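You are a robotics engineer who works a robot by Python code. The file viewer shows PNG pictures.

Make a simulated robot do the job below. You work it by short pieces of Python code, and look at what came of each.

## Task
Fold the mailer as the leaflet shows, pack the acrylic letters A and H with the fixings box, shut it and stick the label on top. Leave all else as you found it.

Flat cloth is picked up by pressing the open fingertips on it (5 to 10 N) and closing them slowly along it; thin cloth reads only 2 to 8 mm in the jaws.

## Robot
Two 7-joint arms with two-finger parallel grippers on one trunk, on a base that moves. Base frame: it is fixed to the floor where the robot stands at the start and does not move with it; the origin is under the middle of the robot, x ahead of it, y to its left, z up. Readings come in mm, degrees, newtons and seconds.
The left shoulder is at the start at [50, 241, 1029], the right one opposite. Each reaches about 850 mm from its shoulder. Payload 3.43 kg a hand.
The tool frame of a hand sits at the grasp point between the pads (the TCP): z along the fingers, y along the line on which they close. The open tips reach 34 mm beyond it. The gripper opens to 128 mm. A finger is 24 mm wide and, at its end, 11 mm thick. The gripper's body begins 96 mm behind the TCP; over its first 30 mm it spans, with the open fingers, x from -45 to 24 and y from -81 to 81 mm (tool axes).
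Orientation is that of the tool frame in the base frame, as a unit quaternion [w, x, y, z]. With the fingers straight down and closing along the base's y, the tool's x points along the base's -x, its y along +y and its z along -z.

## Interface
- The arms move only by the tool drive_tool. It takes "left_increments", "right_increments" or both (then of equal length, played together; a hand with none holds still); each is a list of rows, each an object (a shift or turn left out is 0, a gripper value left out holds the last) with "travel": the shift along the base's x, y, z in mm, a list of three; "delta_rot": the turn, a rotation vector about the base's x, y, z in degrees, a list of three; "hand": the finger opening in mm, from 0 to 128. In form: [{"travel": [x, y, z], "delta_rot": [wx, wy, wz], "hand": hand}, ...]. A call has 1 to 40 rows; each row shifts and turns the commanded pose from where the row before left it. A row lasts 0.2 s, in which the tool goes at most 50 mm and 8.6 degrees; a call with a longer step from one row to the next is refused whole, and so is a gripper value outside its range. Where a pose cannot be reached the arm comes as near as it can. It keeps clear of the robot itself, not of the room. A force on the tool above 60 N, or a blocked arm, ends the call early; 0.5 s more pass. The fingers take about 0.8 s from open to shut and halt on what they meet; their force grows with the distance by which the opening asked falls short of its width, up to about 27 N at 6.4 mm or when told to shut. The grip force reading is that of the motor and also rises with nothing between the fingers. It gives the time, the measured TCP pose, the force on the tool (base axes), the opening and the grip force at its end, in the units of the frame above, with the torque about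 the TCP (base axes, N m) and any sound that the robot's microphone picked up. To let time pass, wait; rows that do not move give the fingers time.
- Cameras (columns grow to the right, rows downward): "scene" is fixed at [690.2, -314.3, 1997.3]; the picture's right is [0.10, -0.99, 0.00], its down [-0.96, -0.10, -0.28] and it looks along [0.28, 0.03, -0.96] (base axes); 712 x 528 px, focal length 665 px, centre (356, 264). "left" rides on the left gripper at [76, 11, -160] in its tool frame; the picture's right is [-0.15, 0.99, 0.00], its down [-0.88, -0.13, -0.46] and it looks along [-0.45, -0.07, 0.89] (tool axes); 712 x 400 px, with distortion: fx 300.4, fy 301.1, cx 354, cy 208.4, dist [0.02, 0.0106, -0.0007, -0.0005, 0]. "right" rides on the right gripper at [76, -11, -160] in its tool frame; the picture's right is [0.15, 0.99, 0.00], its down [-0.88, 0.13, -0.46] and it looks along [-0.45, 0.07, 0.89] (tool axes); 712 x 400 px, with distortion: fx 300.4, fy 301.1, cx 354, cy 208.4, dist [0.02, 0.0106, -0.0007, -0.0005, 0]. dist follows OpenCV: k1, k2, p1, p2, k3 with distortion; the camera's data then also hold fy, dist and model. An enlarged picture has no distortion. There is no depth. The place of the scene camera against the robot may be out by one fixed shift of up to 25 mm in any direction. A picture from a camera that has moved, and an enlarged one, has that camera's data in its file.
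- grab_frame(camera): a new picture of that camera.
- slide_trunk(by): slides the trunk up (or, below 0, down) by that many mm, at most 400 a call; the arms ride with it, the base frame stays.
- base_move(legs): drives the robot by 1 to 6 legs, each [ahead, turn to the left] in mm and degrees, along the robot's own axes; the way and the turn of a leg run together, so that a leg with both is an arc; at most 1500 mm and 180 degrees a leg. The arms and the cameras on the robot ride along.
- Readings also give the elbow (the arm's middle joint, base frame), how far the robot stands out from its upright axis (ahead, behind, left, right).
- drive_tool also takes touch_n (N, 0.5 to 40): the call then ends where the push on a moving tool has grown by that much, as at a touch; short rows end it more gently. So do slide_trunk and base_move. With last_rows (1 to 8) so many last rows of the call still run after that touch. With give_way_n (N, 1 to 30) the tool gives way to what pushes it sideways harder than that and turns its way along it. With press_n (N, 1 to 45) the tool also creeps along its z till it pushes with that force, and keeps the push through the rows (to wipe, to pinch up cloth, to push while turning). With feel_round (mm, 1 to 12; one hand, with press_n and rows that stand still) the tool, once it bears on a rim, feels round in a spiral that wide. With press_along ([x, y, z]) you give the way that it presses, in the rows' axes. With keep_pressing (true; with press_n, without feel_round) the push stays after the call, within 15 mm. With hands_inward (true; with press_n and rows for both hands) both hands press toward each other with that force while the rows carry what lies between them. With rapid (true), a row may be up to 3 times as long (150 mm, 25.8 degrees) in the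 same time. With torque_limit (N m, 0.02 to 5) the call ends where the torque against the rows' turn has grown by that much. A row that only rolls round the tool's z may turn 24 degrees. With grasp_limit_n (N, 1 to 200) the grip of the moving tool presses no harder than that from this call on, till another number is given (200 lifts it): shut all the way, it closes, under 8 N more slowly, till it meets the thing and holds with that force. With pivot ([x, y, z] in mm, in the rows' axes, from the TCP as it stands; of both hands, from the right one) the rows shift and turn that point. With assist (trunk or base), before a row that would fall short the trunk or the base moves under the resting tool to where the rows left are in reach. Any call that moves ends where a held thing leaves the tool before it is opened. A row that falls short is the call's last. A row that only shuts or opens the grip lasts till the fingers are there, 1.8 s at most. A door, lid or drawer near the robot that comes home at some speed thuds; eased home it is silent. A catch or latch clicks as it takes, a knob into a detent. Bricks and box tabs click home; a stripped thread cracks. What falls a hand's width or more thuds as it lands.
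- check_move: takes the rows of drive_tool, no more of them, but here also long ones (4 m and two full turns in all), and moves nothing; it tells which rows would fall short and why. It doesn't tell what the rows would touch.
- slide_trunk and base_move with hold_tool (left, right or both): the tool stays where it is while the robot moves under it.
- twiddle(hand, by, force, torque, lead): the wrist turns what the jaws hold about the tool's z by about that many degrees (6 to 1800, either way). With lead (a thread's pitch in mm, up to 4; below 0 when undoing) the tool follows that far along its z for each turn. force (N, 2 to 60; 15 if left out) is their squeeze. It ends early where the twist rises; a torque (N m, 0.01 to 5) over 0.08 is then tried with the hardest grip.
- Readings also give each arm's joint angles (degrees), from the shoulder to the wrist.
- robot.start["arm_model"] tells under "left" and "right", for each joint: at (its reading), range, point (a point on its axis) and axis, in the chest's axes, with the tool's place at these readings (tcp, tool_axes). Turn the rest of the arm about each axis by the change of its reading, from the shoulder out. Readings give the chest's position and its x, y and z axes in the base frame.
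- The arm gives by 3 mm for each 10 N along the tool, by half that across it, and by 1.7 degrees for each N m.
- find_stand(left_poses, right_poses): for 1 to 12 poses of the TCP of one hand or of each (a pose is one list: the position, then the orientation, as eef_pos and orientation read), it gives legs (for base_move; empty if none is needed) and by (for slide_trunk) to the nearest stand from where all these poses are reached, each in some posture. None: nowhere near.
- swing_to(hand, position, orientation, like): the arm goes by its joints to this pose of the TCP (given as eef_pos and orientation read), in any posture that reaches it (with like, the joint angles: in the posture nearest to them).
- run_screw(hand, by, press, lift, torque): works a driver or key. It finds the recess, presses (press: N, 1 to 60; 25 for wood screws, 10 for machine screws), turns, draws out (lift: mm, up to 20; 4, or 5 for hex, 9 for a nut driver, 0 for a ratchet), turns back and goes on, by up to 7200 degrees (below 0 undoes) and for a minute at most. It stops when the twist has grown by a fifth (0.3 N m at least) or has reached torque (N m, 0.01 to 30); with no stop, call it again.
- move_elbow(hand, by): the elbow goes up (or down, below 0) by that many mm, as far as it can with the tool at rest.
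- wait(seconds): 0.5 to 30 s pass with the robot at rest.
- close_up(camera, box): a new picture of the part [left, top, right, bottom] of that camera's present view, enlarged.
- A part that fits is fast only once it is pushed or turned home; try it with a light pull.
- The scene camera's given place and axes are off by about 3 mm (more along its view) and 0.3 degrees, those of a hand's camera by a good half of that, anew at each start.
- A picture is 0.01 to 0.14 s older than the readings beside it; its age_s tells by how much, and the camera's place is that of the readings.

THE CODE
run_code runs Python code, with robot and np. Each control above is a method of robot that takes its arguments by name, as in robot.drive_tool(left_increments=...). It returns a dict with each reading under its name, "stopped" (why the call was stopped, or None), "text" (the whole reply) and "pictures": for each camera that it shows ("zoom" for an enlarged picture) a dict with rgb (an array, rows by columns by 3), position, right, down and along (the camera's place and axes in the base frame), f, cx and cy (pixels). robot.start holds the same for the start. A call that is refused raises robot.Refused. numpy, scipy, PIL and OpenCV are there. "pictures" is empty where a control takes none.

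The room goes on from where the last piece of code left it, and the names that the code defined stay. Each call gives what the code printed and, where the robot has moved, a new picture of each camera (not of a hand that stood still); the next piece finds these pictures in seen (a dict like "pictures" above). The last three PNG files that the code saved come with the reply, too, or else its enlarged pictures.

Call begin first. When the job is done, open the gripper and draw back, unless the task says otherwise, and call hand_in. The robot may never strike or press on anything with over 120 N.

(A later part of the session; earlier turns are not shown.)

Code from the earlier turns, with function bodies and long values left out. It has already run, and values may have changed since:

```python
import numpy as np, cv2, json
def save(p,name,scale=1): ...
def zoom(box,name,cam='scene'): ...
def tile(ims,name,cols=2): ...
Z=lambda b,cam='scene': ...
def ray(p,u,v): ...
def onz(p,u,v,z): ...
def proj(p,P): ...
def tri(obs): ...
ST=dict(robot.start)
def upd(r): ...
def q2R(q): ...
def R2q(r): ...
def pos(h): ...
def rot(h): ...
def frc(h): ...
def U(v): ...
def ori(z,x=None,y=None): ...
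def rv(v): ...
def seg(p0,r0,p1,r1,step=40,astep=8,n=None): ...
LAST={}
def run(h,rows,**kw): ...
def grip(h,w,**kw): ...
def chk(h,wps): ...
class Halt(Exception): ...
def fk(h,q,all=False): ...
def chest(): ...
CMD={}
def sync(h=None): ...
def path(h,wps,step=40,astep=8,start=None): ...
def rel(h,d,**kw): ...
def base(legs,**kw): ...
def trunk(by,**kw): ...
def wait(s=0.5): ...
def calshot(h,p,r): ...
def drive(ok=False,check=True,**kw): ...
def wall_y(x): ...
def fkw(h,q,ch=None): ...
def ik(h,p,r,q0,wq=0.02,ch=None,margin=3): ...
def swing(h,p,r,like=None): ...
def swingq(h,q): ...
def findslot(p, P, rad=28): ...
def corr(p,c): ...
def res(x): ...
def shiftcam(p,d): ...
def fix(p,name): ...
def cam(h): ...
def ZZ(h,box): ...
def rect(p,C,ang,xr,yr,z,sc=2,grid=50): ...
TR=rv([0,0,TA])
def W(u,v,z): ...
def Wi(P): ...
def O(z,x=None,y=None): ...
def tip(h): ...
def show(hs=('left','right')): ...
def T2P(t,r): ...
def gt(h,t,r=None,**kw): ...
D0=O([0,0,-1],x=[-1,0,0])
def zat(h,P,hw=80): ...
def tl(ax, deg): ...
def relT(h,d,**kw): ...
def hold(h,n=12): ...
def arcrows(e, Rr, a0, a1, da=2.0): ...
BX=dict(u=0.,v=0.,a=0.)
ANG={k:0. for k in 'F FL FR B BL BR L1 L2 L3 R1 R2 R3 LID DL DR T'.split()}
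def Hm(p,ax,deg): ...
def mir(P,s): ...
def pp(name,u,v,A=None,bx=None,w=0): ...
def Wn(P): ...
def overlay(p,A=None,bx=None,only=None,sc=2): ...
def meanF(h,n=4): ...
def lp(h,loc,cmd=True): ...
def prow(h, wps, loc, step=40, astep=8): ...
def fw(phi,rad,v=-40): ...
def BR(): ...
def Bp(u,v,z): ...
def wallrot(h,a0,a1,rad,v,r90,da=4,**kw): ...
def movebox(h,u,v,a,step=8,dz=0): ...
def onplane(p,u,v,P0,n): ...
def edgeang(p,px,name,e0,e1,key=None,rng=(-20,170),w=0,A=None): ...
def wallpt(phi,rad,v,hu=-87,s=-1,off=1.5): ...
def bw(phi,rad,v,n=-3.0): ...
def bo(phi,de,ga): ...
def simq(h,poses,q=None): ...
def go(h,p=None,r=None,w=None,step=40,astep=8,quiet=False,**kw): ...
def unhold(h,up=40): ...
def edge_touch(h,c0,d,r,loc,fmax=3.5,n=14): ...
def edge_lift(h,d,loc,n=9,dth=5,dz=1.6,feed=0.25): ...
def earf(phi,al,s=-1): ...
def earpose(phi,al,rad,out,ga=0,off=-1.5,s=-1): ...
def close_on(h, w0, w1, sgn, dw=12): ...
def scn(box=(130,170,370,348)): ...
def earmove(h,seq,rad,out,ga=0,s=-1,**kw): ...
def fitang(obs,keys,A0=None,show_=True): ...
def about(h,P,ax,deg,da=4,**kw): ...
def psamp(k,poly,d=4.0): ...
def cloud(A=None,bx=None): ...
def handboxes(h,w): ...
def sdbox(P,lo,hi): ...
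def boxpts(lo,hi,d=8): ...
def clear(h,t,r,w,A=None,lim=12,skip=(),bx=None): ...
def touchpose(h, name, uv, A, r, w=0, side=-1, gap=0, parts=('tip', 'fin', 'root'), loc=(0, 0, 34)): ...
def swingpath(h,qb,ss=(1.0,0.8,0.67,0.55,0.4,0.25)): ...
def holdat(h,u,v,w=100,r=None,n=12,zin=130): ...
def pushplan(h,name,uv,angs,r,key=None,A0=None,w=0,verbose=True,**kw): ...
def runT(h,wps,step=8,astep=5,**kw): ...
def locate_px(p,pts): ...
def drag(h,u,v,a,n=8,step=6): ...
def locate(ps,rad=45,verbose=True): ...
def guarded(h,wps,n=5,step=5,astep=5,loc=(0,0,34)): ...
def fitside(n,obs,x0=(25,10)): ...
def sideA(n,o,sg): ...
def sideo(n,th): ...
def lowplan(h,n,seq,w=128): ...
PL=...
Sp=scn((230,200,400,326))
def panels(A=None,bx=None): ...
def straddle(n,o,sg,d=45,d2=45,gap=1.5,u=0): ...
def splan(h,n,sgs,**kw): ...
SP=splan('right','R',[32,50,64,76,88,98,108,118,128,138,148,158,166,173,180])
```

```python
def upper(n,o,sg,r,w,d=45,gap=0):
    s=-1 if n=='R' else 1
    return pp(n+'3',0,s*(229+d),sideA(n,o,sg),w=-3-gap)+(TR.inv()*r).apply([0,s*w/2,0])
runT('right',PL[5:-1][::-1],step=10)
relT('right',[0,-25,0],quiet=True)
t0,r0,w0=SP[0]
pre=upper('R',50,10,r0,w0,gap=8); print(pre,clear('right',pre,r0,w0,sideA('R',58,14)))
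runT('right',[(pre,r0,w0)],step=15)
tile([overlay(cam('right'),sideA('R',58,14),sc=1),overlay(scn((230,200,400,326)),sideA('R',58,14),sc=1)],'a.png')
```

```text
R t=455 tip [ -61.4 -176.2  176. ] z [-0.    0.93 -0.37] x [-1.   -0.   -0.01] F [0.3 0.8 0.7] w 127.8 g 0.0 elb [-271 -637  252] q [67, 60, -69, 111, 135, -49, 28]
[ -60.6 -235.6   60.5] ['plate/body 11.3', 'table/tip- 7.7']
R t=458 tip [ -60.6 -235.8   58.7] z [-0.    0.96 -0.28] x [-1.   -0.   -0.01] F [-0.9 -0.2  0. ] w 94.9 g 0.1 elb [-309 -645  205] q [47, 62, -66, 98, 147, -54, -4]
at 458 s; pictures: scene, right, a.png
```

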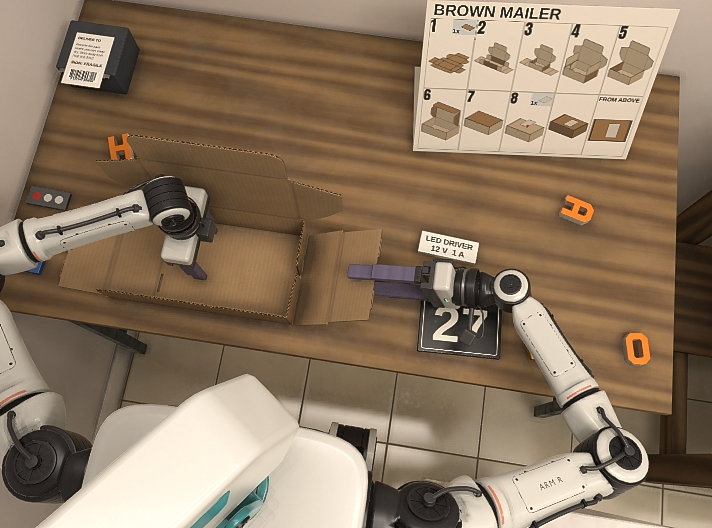

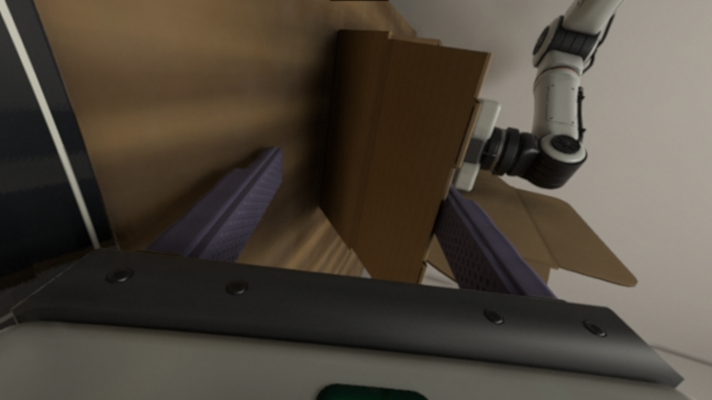

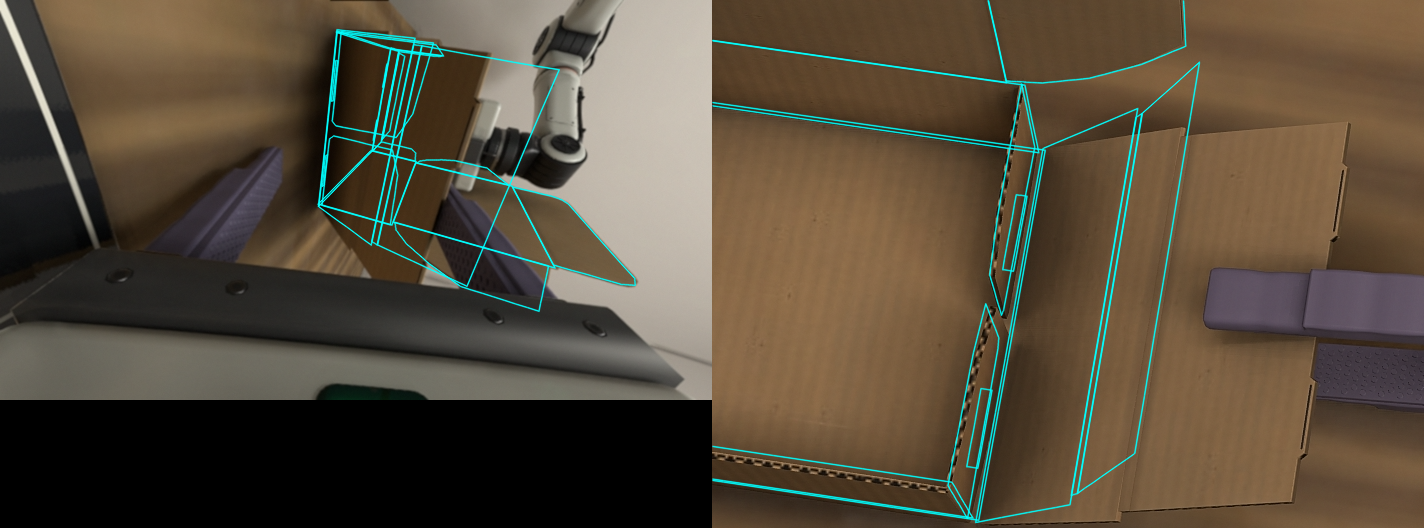

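```python
relT('right',[0,-20,45],step=10); relT('right',[0,-45,15],step=10)
Rp=cam('right'); Sp=scn((230,200,400,326))
tile([overlay(Rp,sideA('R',50,8),sc=1),overlay(Sp,sideA('R',50,8),sc=1)],'a.png')
```

```text
R t=459 tip [ -60.8 -256.1  104.2] z [-0.    0.96 -0.29] x [-1. -0. -0.] F [-0.7 -0.7 -1. ] w 94.9 g 0.0 elb [-322 -657  226] q [50, 66, -63, 101, 148, -57, 1]
R t=461 tip [ -62.3 -302.1  119.4] z [-0.    0.96 -0.29] x [-1. -0. -0.] F [-0.1 -0.  -0.3] w 94.9 g 0.1 elb [-338 -665  244] q [51, 71, -63, 98, 152, -64, -2]
at 461 s; pictures: scene, right, a.png
```

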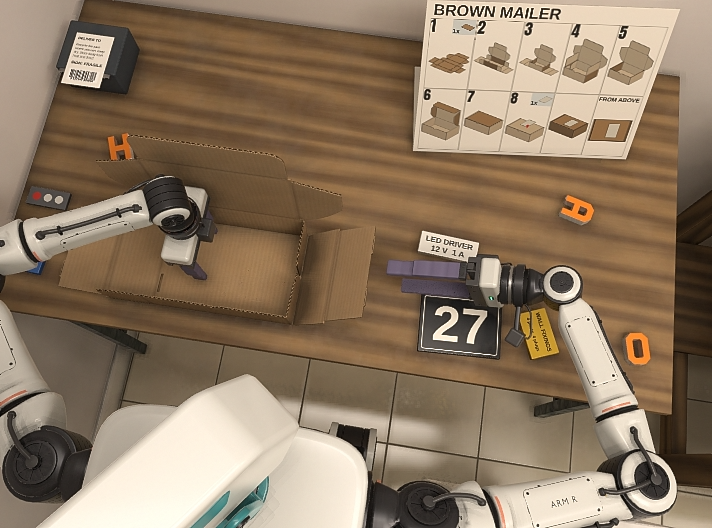

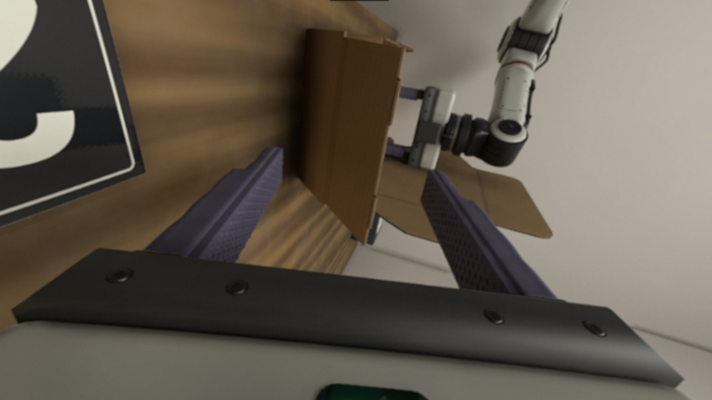

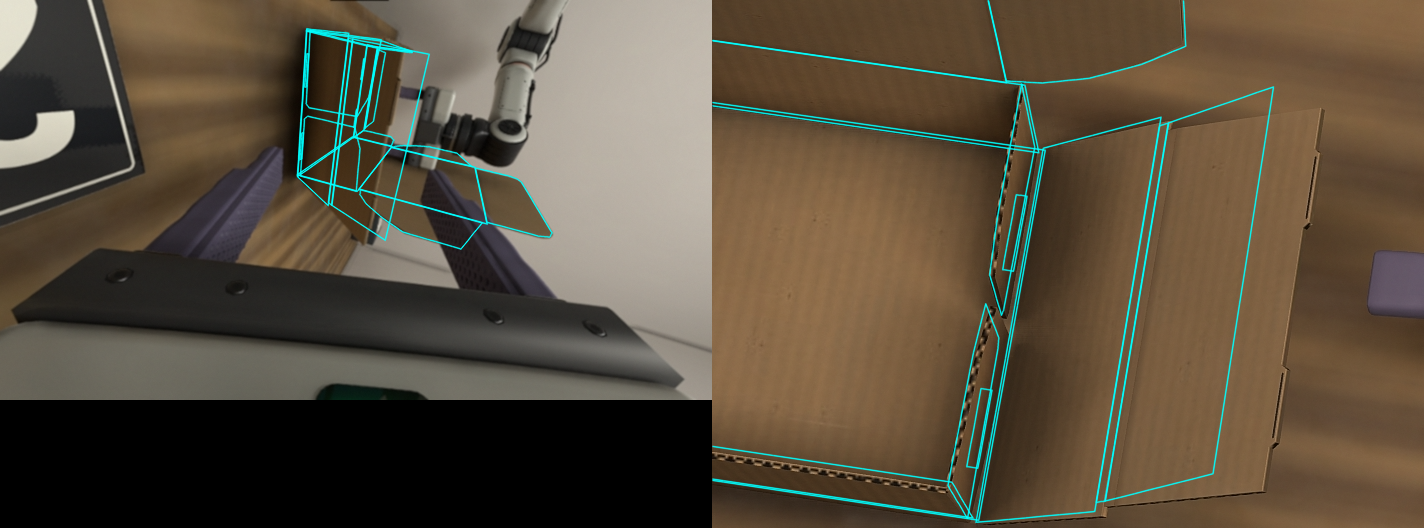

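```python
def upplan(h,n,seq,r,d=45):
    s=-1 if n=='R' else 1; out=[]; f='+-'[s>0]
    for o,sg,w in seq:
        A=sideA(n,o,sg); t=touchpose(h,n+'3',(0,s*(229+d)),A,r,w,loc=(0,-s*w/2,34),parts=('tip'+f,'fin'+f))
        c=[x for x in clear(h,t,r,w,A,lim=6) if not x.startswith((n+'3/tip'+f,n+'3/fin'+f))]
        print(o,sg,t,c); out.append((t,r,w))
    return out
UP=upplan('right','R',[(38,0,36),(50,2,36),(60,5,52),(70,9,70),(80,14,86),(88,22,95)],r0)
runT('right',[(np.array([-61,-300,UP[0][0][2]+8]),r0,36)],step=15)
runT('right',[(np.array([-61,-285,UP[0][0][2]]),r0)],step=15)
guarded('right',UP[:3]); guarded('right',UP[3:]+SP[:1])
tile([overlay(cam('right'),sideA('R',90,32),sc=1),overlay(scn((230,200,400,326)),sideA('R',90,32),sc=1)],'a.png')
```

```text
38 0 [ -60.5 -253.1   58.5] []
50 2 [ -60.7 -231.4   84.1] []
60 5 [ -60.8 -211.6   93.4] []
70 9 [ -61.  -187.5   97.4] []
80 14 [ -61.2 -159.1   96.1] []
88 22 [ -61.4 -132.3   90.7] []
R t=462 tip [ -61.5 -300.1   65.1] z [-0.    0.96 -0.28] x [-1. -0. -0.] F [-0.1  0.4 -0.5] w 36.2 g 0.2 elb [-331 -656  221] q [46, 68, -64, 93, 152, -64, -8]
R t=463 tip [ -62.1 -284.5   57.7] z [-0.    0.96 -0.28] x [-1. -0. -0.] F [0.4 0.6 0.7] w 36.2 g 0.0 elb [-328 -655  217] q [45, 66, -64, 94, 150, -62, -8]
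R t=467 tip [ -61.7 -212.5   92.4] z [-0.    0.96 -0.29] x [-1.   -0.01 -0.  ] F [-0.7 -0.6 -0.8] w 52.5 g 0.1 elb [-302 -643  211] q [51, 62, -67, 103, 145, -51, 4]
R t=472 tip [ -61.8 -121.1   85.4] z [-0.01  0.96 -0.27] x [-1.   -0.01 -0.01] F [-0.7 -1.3  1. ] w 95.3 g 0.8 elb [-258 -604  196] q [55, 50, -73, 105, 136, -39, 12]
at 472 s; pictures: scene, right, a.png
```

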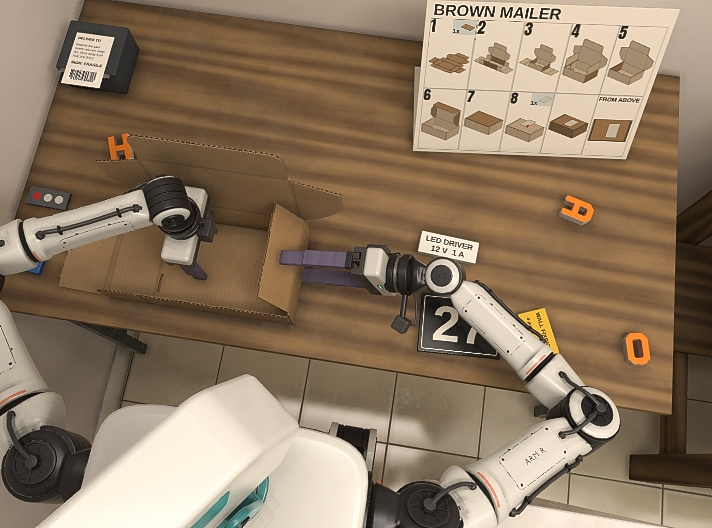

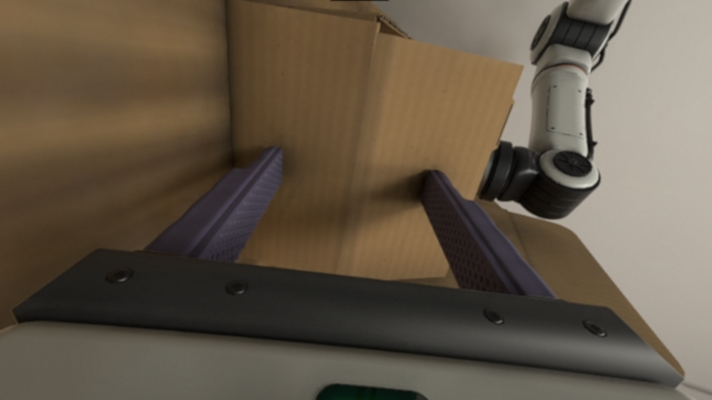

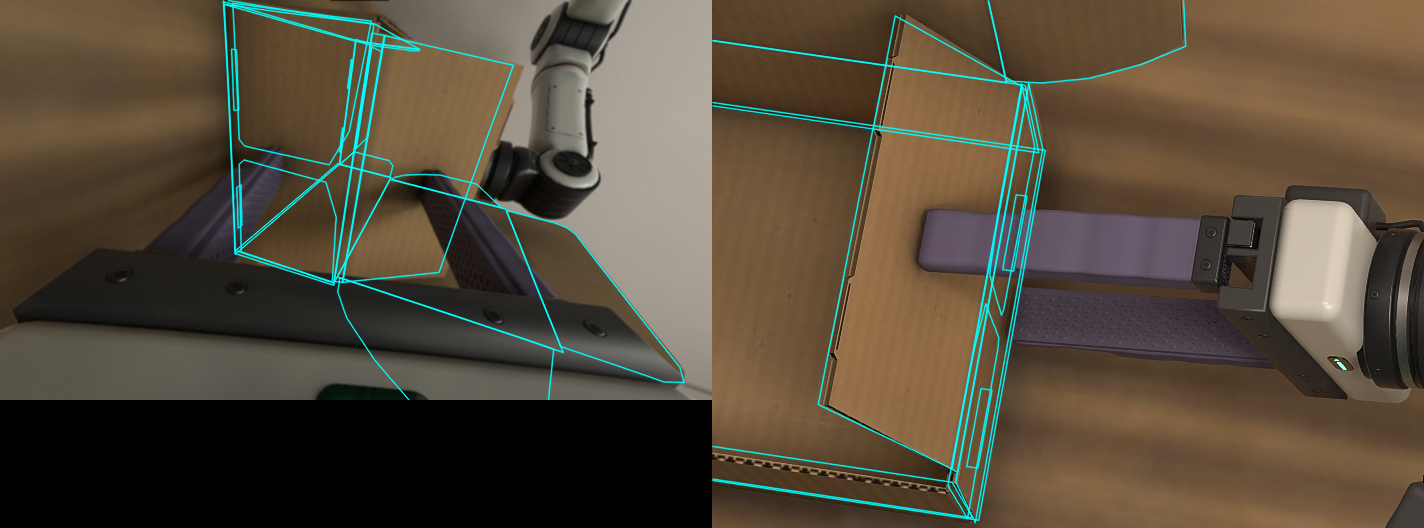

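```python
def sgo(h,wps,n=7):
    rows=[]; st=CMD[h]
    for t,r,w in wps:
        p=T2P(t,r); s=seg(st[0],st[1],p,r,n=2); s[0]['hand']=float(w); rows+=s; st=(p,r)
    res=run(h,rows+[{}],touch_n=n); show(h)
    if res['stopped']: raise Halt('guard')
sgo('right',SP[1:4]); sgo('right',SP[4:7])
tile([overlay(cam('right'),sideA('R',90,108),sc=1),overlay(scn((230,200,400,326)),sideA('R',90,108),sc=1)],'a.png')
```

```text
R t=473 tip [ -61.4 -108.9   72.8] z [-0.    0.79 -0.62] x [-1.   -0.01 -0.  ] F [ 1.  -0.2  2.2] w 80.6 g 0.3 elb [-204 -585  270] q [80, 45, -91, 110, 112, -40, 49]
R t=475 tip [ -62.3 -106.3   59.2] z [ 0.    0.58 -0.81] x [-1. -0. -0.] F [-0.2  1.   2.6] w 63.9 g 1.1 elb [-167 -541  320] q [93, 36, -99, 108, 104, -49, 66]
at 475 s; pictures: scene, right, a.png
```

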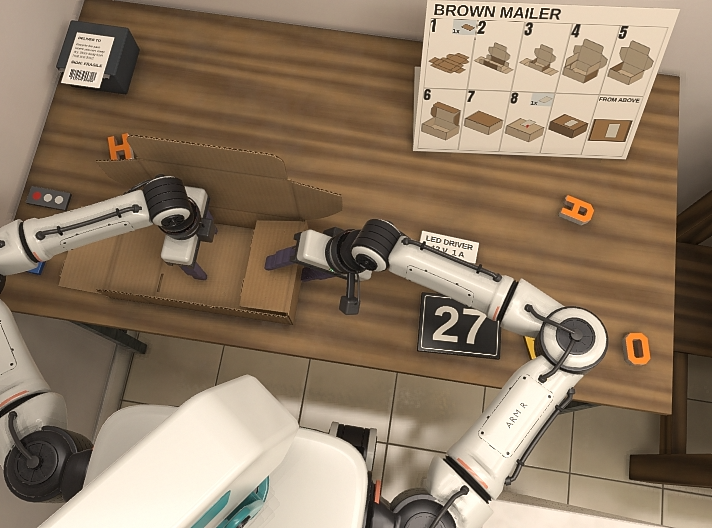

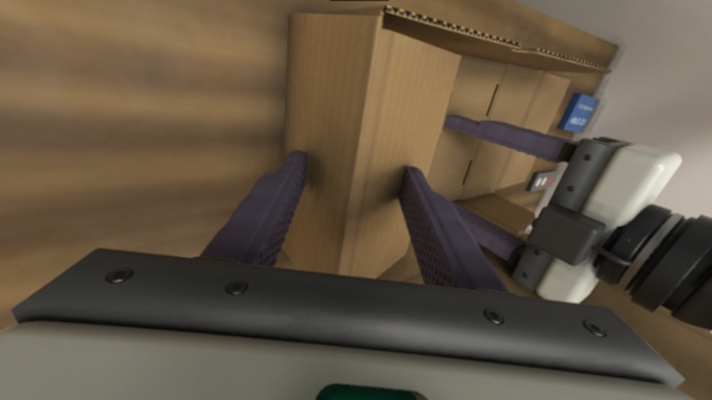

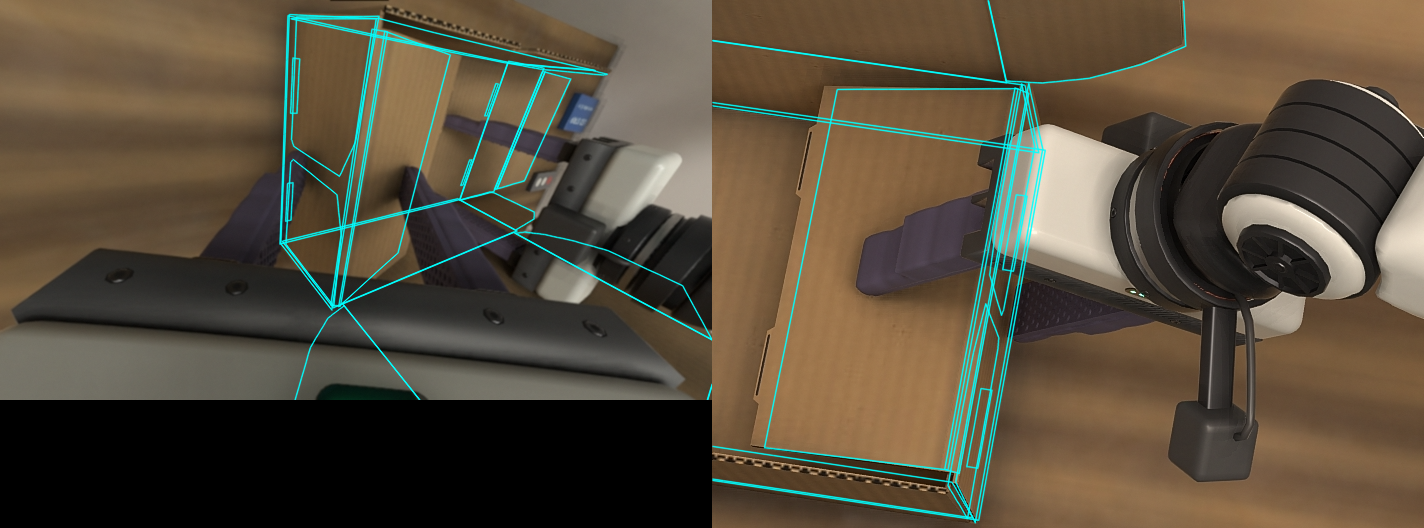

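```python
sgo('right',SP[7:10]); sgo('right',SP[10:12])
tile([cam('right')['rgb'],scn((230,200,400,326))['rgb']],'a.png')
```

```text
R t=477 tip [ -63.6 -112.6   49.6] z [ 0.    0.35 -0.94] x [-1.   -0.01 -0.01] F [-0.9  1.1  3.4] w 43.7 g 1.5 elb [-147 -491  350] q [100, 25, -102, 104, 102, -60, 75]
R t=478 tip [ -62.9 -119.4   44.9] z [ 0.    0.19 -0.98] x [-1.   -0.01 -0.  ] F [-0.4  2.7  2.5] w 29.2 g 1.6 elb [-140 -455  366] q [103, 18, -104, 99, 103, -68, 78]
at 478 s; pictures: scene, right, a.png
```

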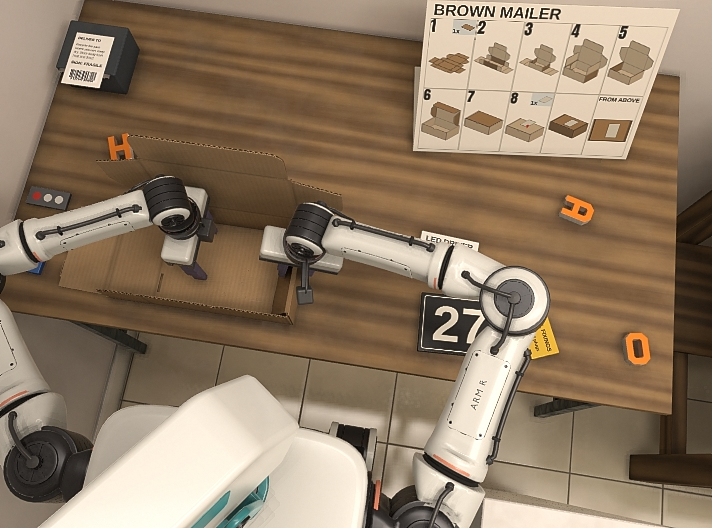

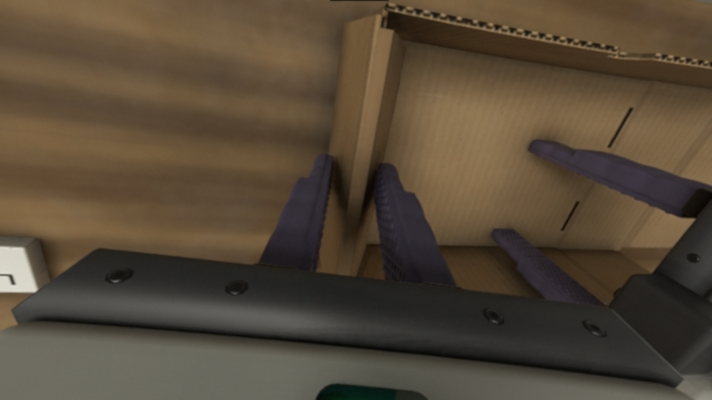

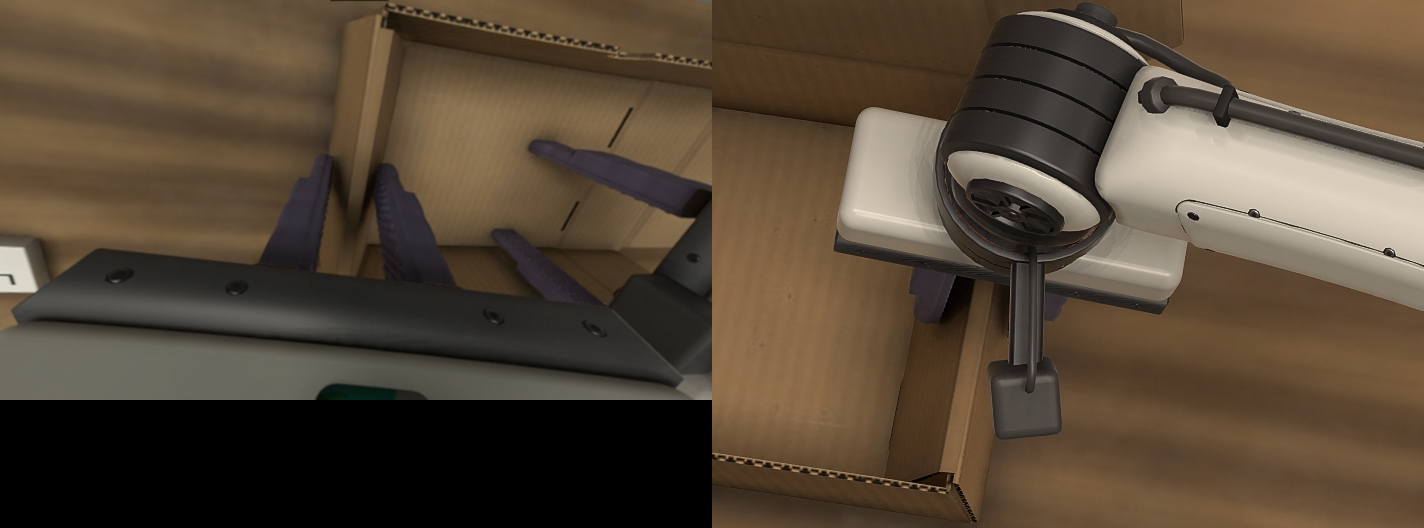

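```python
sgo('right',SP[12:13],n=8); sgo('right',SP[13:14],n=8)
print(LAST['r']['text'])
tile([cam('right')['rgb'],scn((230,200,400,326))['rgb']],'a.png')
```

```text
R t=479 tip [ -62.4 -121.2   43.6] z [ 0.01  0.13 -0.99] x [-1.   -0.01 -0.01] F [-0.6  4.7  2.9] w 22.6 g 2.4 elb [-136 -439  375] q [105, 15, -106, 98, 104, -70, 78]
R t=480 tip [ -62.7 -121.4   45.3] z [ 0.    0.07 -1.  ] x [-1.   -0.01 -0.  ] F [-0.4  7.9  4.2] w 21.1 g 15.8 elb [-137 -425  377] q [105, 12, -106, 96, 104, -72, 79]
t: 479.8
left_eef_pos: [1049.4, 4.0, 816.2]
left_orientation: [0.002, 0.724, 0.689, -0.001]
left_contact_force: [-0.1, -0.6, 14.1]
left_still pressing with: 15
left_torque: [0.07, 0.24, 0.01]
left_gripper_width: 80.3
left_finger_force: 0.0
left_joint angles: [85.6, 45.4, -90.8, 106.4, 86.1, -87.0, -28.4]
left_elbow: [904.9, 264.7, 1067.6]
right_eef_pos: [1016.8, -174.9, 861.2]
right_orientation: [0.003, 0.025, 0.999, 0.037]
right_contact_force: [0.0, 7.9, 4.2]
right_torque: [0.46, -0.03, -0.04]
right_gripper_width: 21.1
right_finger_force: 15.8
right_joint angles: [105.1, 12.4, -105.9, 95.6, 104.5, -72.1, 78.7]
right_elbow: [926.3, -471.5, 1159.0]
right joints allow a turn about the tool's z of: [120.0, -250.0]
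trunk travel left (down, up): [-259.0, 142.0]
robot x, y, heading: [594.9, -162.5, -3.5]
stands out: [507.0, 280.0, 508.0, 347.0]
chest position: [594.6, -163.6, 1087.1]
chest axes: [[0.9983, -0.0584, 0.0014], [0.0584, 0.9983, -0.0002], [-0.0014, 0.0002, 1.0]]
stops so far: 2
at 480 s; pictures: scene, right, a.png
```

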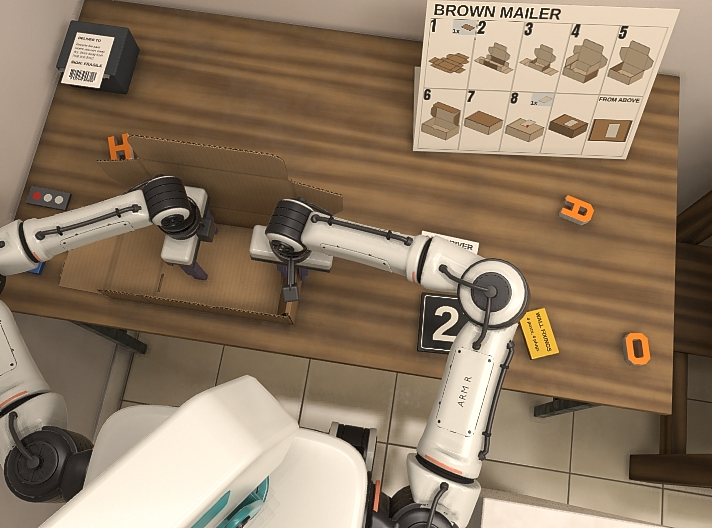

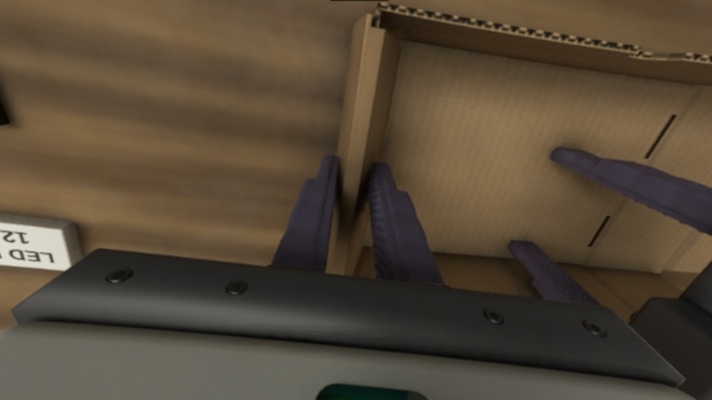

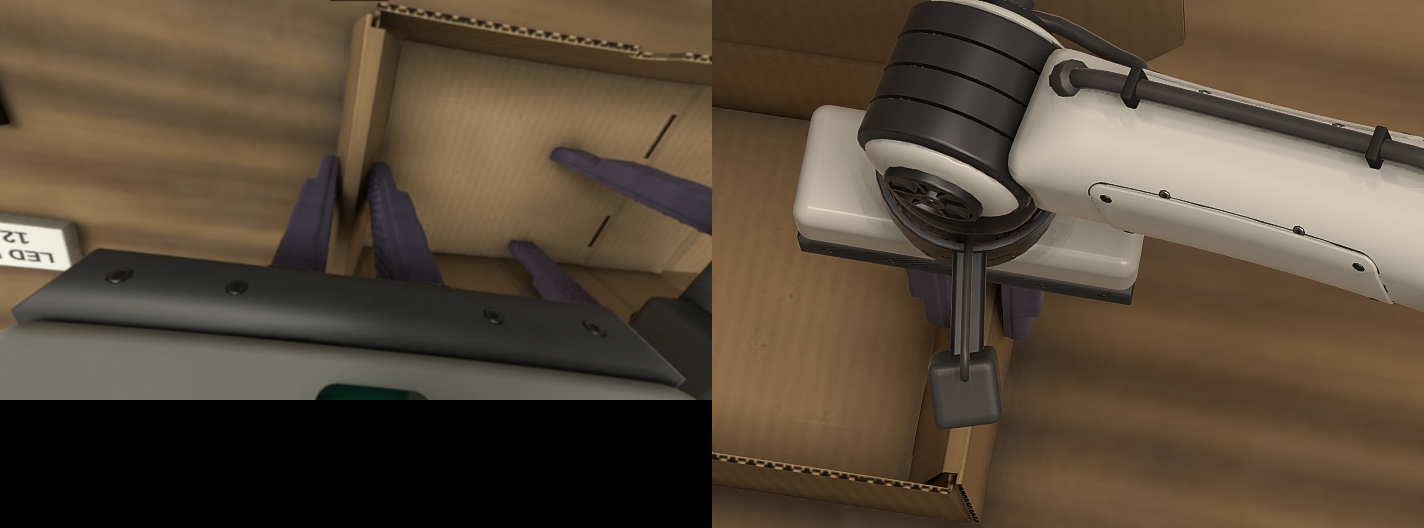

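```python
relT('right',[0,1.5,0],quiet=True)
grip('right',0); wait(0.5); show('right'); print(LAST['r']['text'])
```

```text
R t=481 tip [ -62.7 -121.9   45.4] z [ 0.    0.07 -1.  ] x [-1.   -0.01 -0.  ] F [0.3 3.5 8. ] w 20.5 g 25.1 elb [-139 -425  380] q [105, 12, -106, 96, 104, -72, 79]
R t=481 tip [ -61.9 -122.9   44.1] z [ 0.01  0.07 -1.  ] x [-1.   -0.01 -0.01] F [0.2 2.2 7.4] w 20.5 g 25.3 elb [-139 -425  380] q [105, 12, -106, 96, 104, -72, 79]
t: 480.9
left_eef_pos: [1049.4, 4.0, 816.2]
left_orientation: [0.001, 0.724, 0.689, 0.0]
left_contact_force: [-1.3, 0.4, 15.7]
left_mean force: [-1.04, 0.47, 14.55]
left_still pressing with: 15
left_torque: [0.05, 0.21, 0.02]
left_gripper_width: 80.3
left_finger_force: 0.1
left_joint angles: [85.6, 45.4, -90.8, 106.4, 86.0, -87.0, -28.5]
left_elbow: [904.9, 264.7, 1067.6]
right_eef_pos: [1016.7, -175.4, 861.3]
right_orientation: [0.003, 0.025, 0.999, 0.037]
right_contact_force: [0.5, 3.5, 8.0]
right_mean force: [0.6, 4.31, 6.58]
right_torque: [0.34, 0.13, -0.03]
right_gripper_width: 20.5
right_finger_force: 25.1
right_joint angles: [105.1, 12.4, -105.9, 95.6, 104.4, -72.1, 78.7]
right_elbow: [923.8, -470.9, 1161.6]
right joints allow a turn about the tool's z of: [120.0, -250.0]
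trunk travel left (down, up): [-259.0, 142.0]
robot x, y, heading: [594.9, -162.6, -3.6]
stands out: [507.0, 280.0, 508.0, 348.0]
chest position: [594.4, -164.0, 1087.1]
chest axes: [[0.9983, -0.0585, 0.0017], [0.0585, 0.9983, 0.0003], [-0.0017, -0.0002, 1.0]]
stops so far: 2
at 481 s; pictures: scene
```

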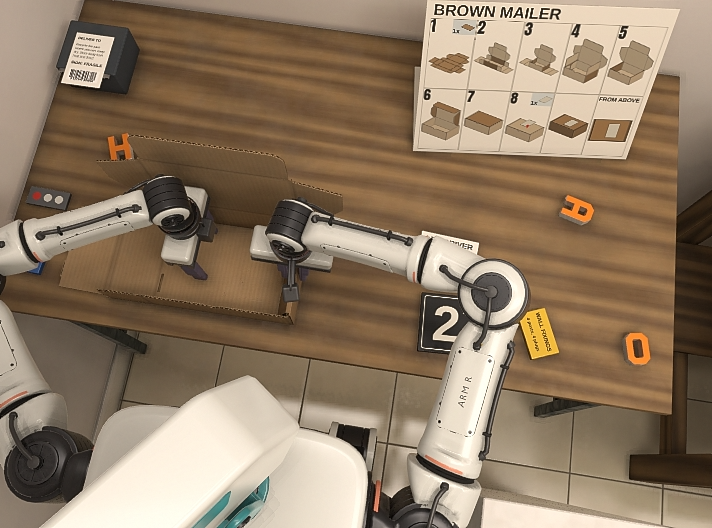

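```python
relT('right',[0,0.5,2.5])
for i in range(4):
    c=lp('right',[0,-10,34]); about('right',c,[1,0,0],3,da=1.5)
    if ST['right_gripper_width']<14: break
```

```text
R t=482 tip [ -61.9 -122.9   44.1] z [ 0.01  0.07 -1.  ] x [-1.   -0.01 -0.01] F [-0.1  4.2  3. ] w 20.3 g 25.6 elb [-139 -425  380] q [105, 12, -106, 96, 104, -72, 79]
R t=483 tip [ -63.  -122.4   45.1] z [ 0.    0.11 -0.99] x [-1.   -0.01 -0.01] F [-0.5 -0.   3.8] w 18.0 g 26.9 elb [-137 -437  376] q [105, 14, -105, 97, 104, -71, 78]
  torque [0.04, 0.02, -0.02]
R t=484 tip [ -60.9 -124.9   45.9] z [ 0.    0.15 -0.99] x [-1.   -0.01 -0.  ] F [0.4 0.  2.9] w 14.9 g 24.4 elb [-142 -448  371] q [104, 17, -105, 99, 104, -69, 78]
  torque [-0.48, 0.04, 0.01]
R t=484 tip [ -60.9 -124.5   46.2] z [ 0.01  0.18 -0.98] x [-1.   -0.   -0.01] F [2.9 3.7 2.8] w 15.6 g 26.0 elb [-138 -456  367] q [104, 18, -105, 100, 103, -68, 78]
  torque [-1.13, 0.1, -0.04]
R t=485 tip [ -62.6 -124.2   47.1] z [ 0.01  0.23 -0.97] x [-1.   -0.01 -0.01] F [1.  6.  2.6] w 17.7 g 27.1 elb [-144 -468  362] q [103, 21, -104, 102, 102, -66, 77]
  torque [-1.2, -0.15, -0.03]
at 485 s; pictures: scene, right
```

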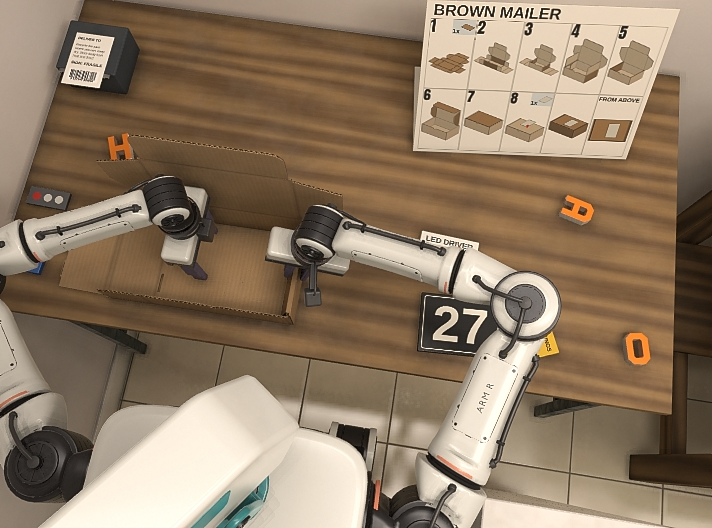

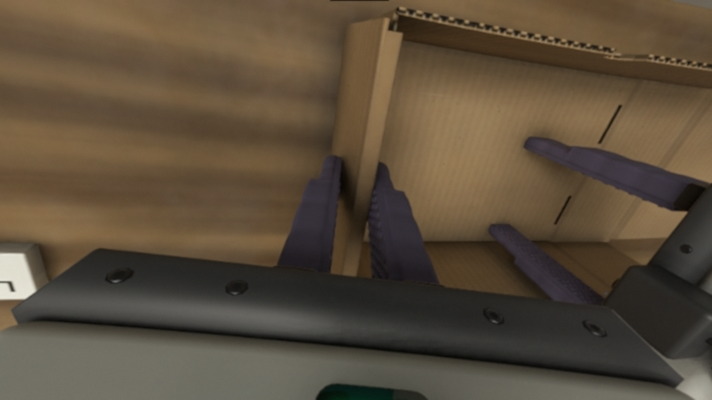

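```python
for i in range(4):
    c=lp('right',[0,-8,34]); about('right',c,[1,0,0],-3,da=1.5)
tile([ZZ('right',[300,0,500,112])['rgb'],scn((255,260,340,323))['rgb']],'a.png')
```

```text
R t=486 tip [ -62.6 -124.1   47.5] z [ 0.01  0.19 -0.98] x [-1.   -0.   -0.01] F [-1.1  2.7  2. ] w 16.2 g 27.6 elb [-141 -458  369] q [103, 19, -104, 100, 103, -67, 78]
  torque [-0.91, -0.08, -0.01]
R t=487 tip [ -63.  -124.2   46.3] z [ 0.01  0.16 -0.99] x [-1.   -0.01 -0.01] F [-0.4 -2.1  3.3] w 15.3 g 24.9 elb [-138 -451  367] q [104, 17, -104, 99, 103, -69, 78]
  torque [-0.18, 0.11, 0.04]
R t=488 tip [ -62.5 -124.6   45.8] z [ 0.    0.11 -0.99] x [-1. -0. -0.] F [-0.5 -3.8  3.6] w 15.4 g 24.8 elb [-136 -442  375] q [104, 15, -105, 97, 104, -71, 78]
  torque [0.04, 0.04, 0.03]
R t=488 tip [ -62.2 -124.7   46.3] z [ 0.    0.07 -1.  ] x [-1.   -0.01 -0.  ] F [-1.1 -3.6  6.4] w 15.3 g 23.9 elb [-134 -425  377] q [105, 12, -106, 95, 105, -73, 79]
  torque [0.08, -0.01, 0.01]
at 488 s; pictures: scene, right, a.png
```

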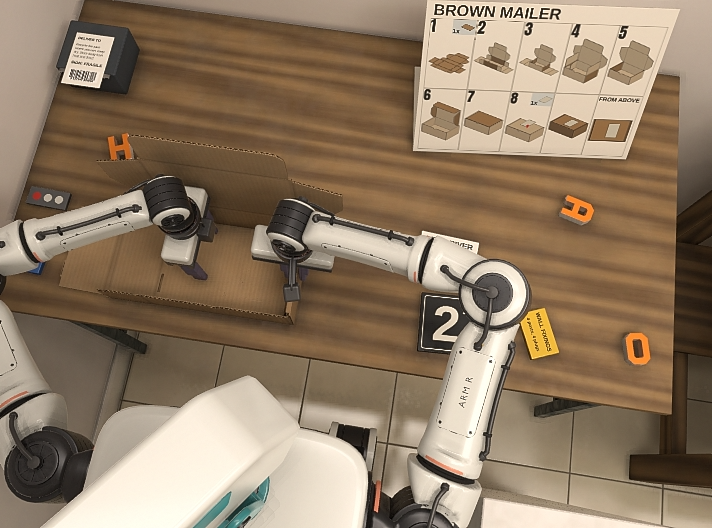

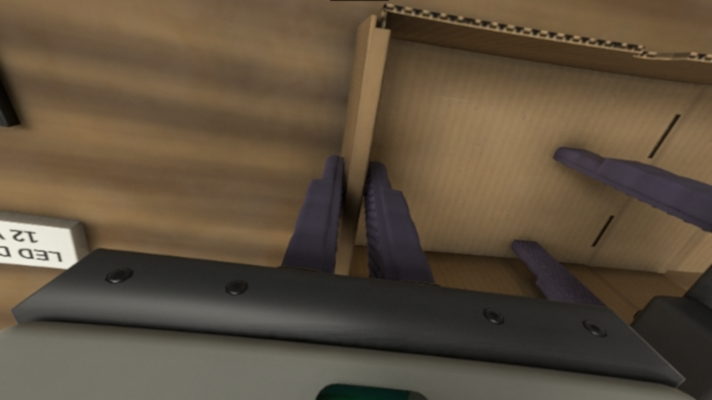

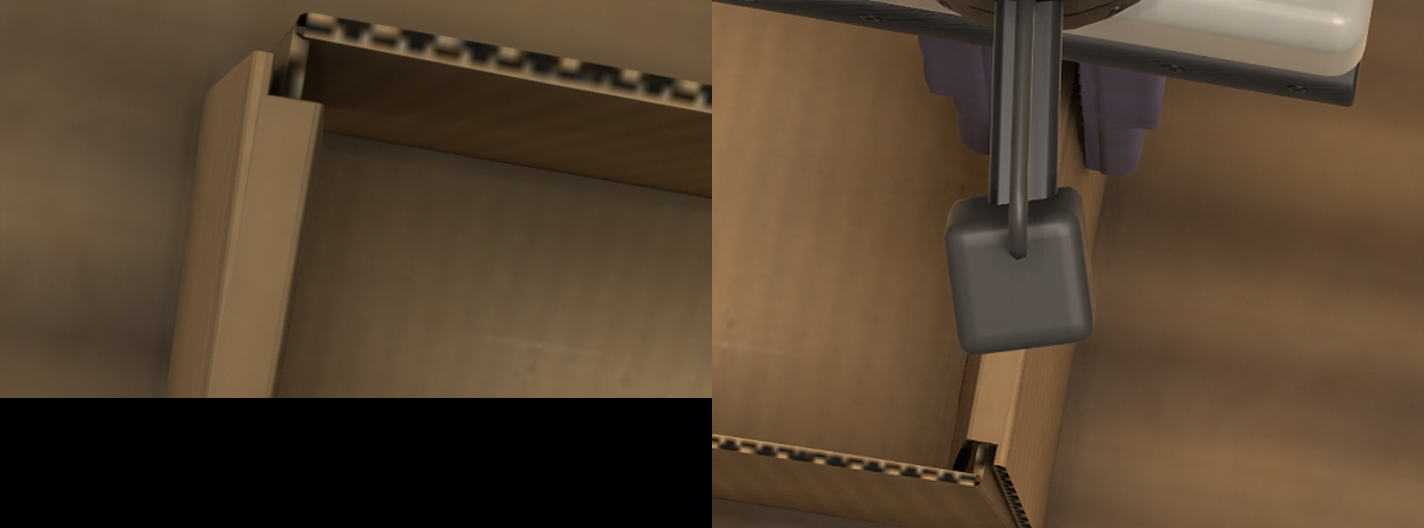

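```python
grip('right',28)
sync('right')
guarded('right',[(Bp(0,-126,9),sideo('R',3))],n=5)
grip('right',0); wait(0.5); show('right')
```

```text
R t=490 tip [ -61.8 -125.3   45.9] z [ 0.    0.06 -1.  ] x [-1.   -0.01 -0.  ] F [-0.1  0.9 -0.7] w 28.2 g 0.0 elb [-134 -427  383] q [105, 12, -106, 96, 105, -73, 79]
R t=492 tip [ -62.3 -120.4    7.3] z [-0.    0.05 -1.  ] x [-1.   -0.01  0.  ] F [-0.   0.2  0.9] w 28.2 g 0.1 elb [-131 -416  359] q [101, 10, -108, 94, 101, -70, 79]
R t=493 tip [ -62.1 -125.2    7.1] z [-0.    0.03 -1.  ] x [-1.   -0.01  0.  ] F [ 0.4 -4.9  2.3] w 10.8 g 27.1 elb [-128 -414  361] q [102, 10, -109, 94, 101, -71, 80]
R t=493 tip [ -62.1 -125.5    7. ] z [-0.    0.02 -1.  ] x [-1. -0.  0.] F [ 0.8 -4.6  1.4] w 10.3 g 26.8 elb [-128 -411  361] q [102, 10, -109, 93, 101, -72, 80]
at 493 s; pictures: scene, right
```

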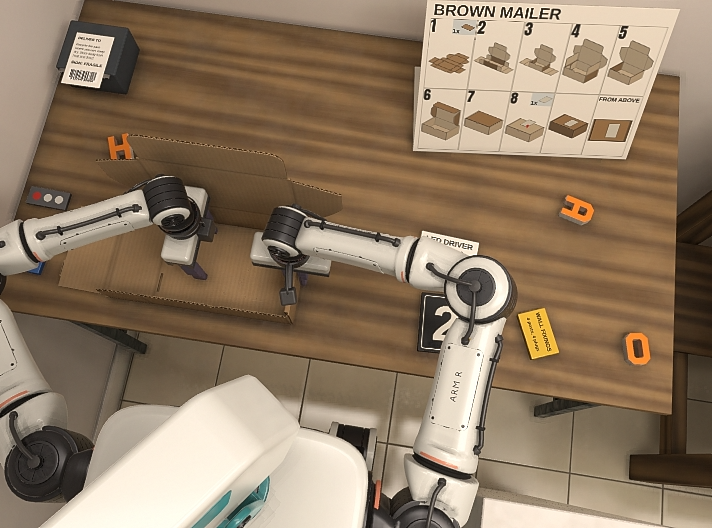

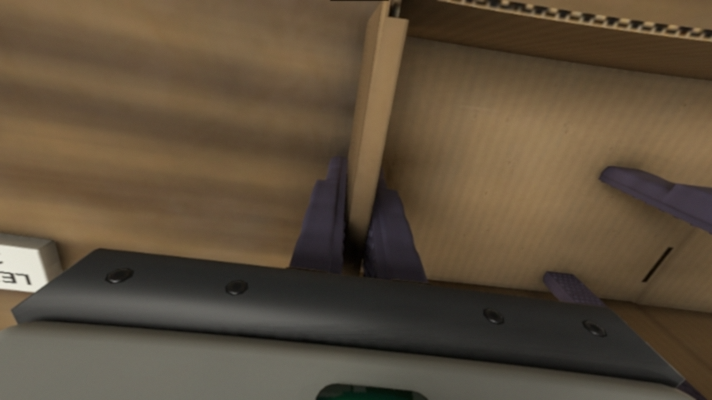

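```python
print([k for k in ST if 'sound' in k.lower() or 'hear' in k.lower() or 'micro' in k.lower()], [(k,ST[k]) for k in ST if k not in robot.start])
def upd(r):
    for k,v in r.items():
        if k not in('pictures','text'): ST[k]=v
    for l in r['text'].split('\n'):
        if any(x in l.lower() for x in('click','sound','heard','thud','crack')): print('  ** SOUND:',l)
    return r
gt('right',Bp(0,-130,9),sideo('R',0),step=2,astep=1); wait(1); show('right')
grip('right',40); wait(0.5)
relT('right',[0,0,105],step=15)
gt('right',Bp(0,-120,120),sideo('R',-20)); 
Rp=cam('right'); 
tile([overlay(Rp,sideA('R',90,180),sc=1),zat('right',W(*Bp(-46,-125,0)),70)['rgb'],zat('right',W(*Bp(46,-125,0)),70)['rgb']],'a.png')
```

```text
[] [("left joints allow a turn about the tool's z of", [140.0, -200.0]), ('the left forearm leant on something, up to 35 N', ''), ('stops so far', 2), ('stopped in row 5 (left hand)', "the force on the tool changed by as much as was asked; the commanded pose now lies on the row's line, as far along as the tool got"), ("right joints allow a turn about the tool's z of", [120.0, -250.0]), ('the left forearm leant on something, up to 8 N', ''), ('the left forearm leant on something, up to 34 N', ''), ('stopped in leg 1', "the robot was blocked (the scanner: something stands in an arm's way); the commanded pose is now the measured one"), ('the left forearm leant on something, up to 21 N', ''), ('stopped in row 10 (left hand)', "the force on the tool changed by as much as was asked; the commanded pose now lies on the row's line, as far along as the tool got"), ('left_mean force', [0.55, 2.29, 14.02]), ('right_mean force', [0.32, -4.91, 1.18]), ('right hand out of reach, approached as far as the arm can', 'row 2 (row 2: joint 2 at its end (1 is at the shoulder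); short by 3.0 mm and 4.0 degrees)'), ('stopped in row 12 (right hand)', "the force on the tool changed by as much as was asked; the commanded pose now lies on the row's line, as far along as the tool got"), ('stopped in row 6 (left hand)', "the force on the tool changed by as much as was asked; the commanded pose now lies on the row's line, as far along as the tool got"), ('left_still pressing with', 15), ('stopped in row 7 (right hand)', "the force on the tool changed by as much as was asked; the commanded pose now lies on the row's line, as far along as the tool got"), ('stopped in row 11 (right hand)', "the force on the tool changed by as much as was asked; the commanded pose now lies on the row's line, as far along as the tool got"), ('stopped in row 5 (right hand)', "the force on the tool changed by as much as was asked; the commanded pose now lies on the row's line, as far along as the tool got"), ('stopped in row 10 (right hand)', "the force on the tool changed by as much as was asked; the commanded pose now lies on the row's line, as far along as the tool got"), ('stopped in row 6 (right hand)', "the force on the tool changed by as much as was asked; the commanded pose now lies on the row's line, as far along as the tool got"), ('stopped in row 3 (left hand)', "the force on the tool changed by as much as was asked; the commanded pose now lies on the row's line, as far along as the tool got"), ('stopped in row 4 (right hand)', "the force on the tool changed by as much as was asked; the commanded pose now lies on the row's line, as far along as the tool got")]
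R t=494 tip [ -62.1 -126.7    6.9] z [ 0.   -0.01 -1.  ] x [-1.   -0.01 -0.  ] F [-1.  -3.1  0.5] w 8.7 g 26.9 elb [-129 -403  360] q [102, 8, -109, 92, 102, -73, 80]
R t=495 tip [ -62.1 -126.7    6.9] z [ 0.   -0.01 -1.  ] x [-1.   -0.01 -0.  ] F [-0.9 -3.8  1.9] w 8.8 g 26.7 elb [-133 -406  361] q [102, 8, -109, 92, 102, -73, 80]
R t=497 tip [ -62.  -126.7    6.7] z [ 0. -0. -1.] x [-1.   -0.01 -0.  ] F [-0.3  0.1  0.5] w 39.7 g 0.0 elb [-133 -404  361] q [102, 8, -109, 92, 102, -73, 80]
  resync right [ 0.4 -2.1  2.8]
R t=499 tip [ -61.9 -124.6  111.2] z [ 0. -0. -1.] x [-1.   -0.01 -0.  ] F [ 0.5  0.5 -0.9] w 39.7 g 0.1 elb [-144 -411  412] q [111, 10, -101, 91, 110, -83, 77]
R t=500 tip [ -60.7 -116.4  121.1] z [ 0.01 -0.35 -0.94] x [-1.   -0.01 -0.  ] F [ 0.5 -0.1 -0.4] w 39.7 g 0.0 elb [-153 -309  415] q [112, -10, -105, 72, 112, -100, 75]
at 500 s; pictures: scene, right, a.png
```

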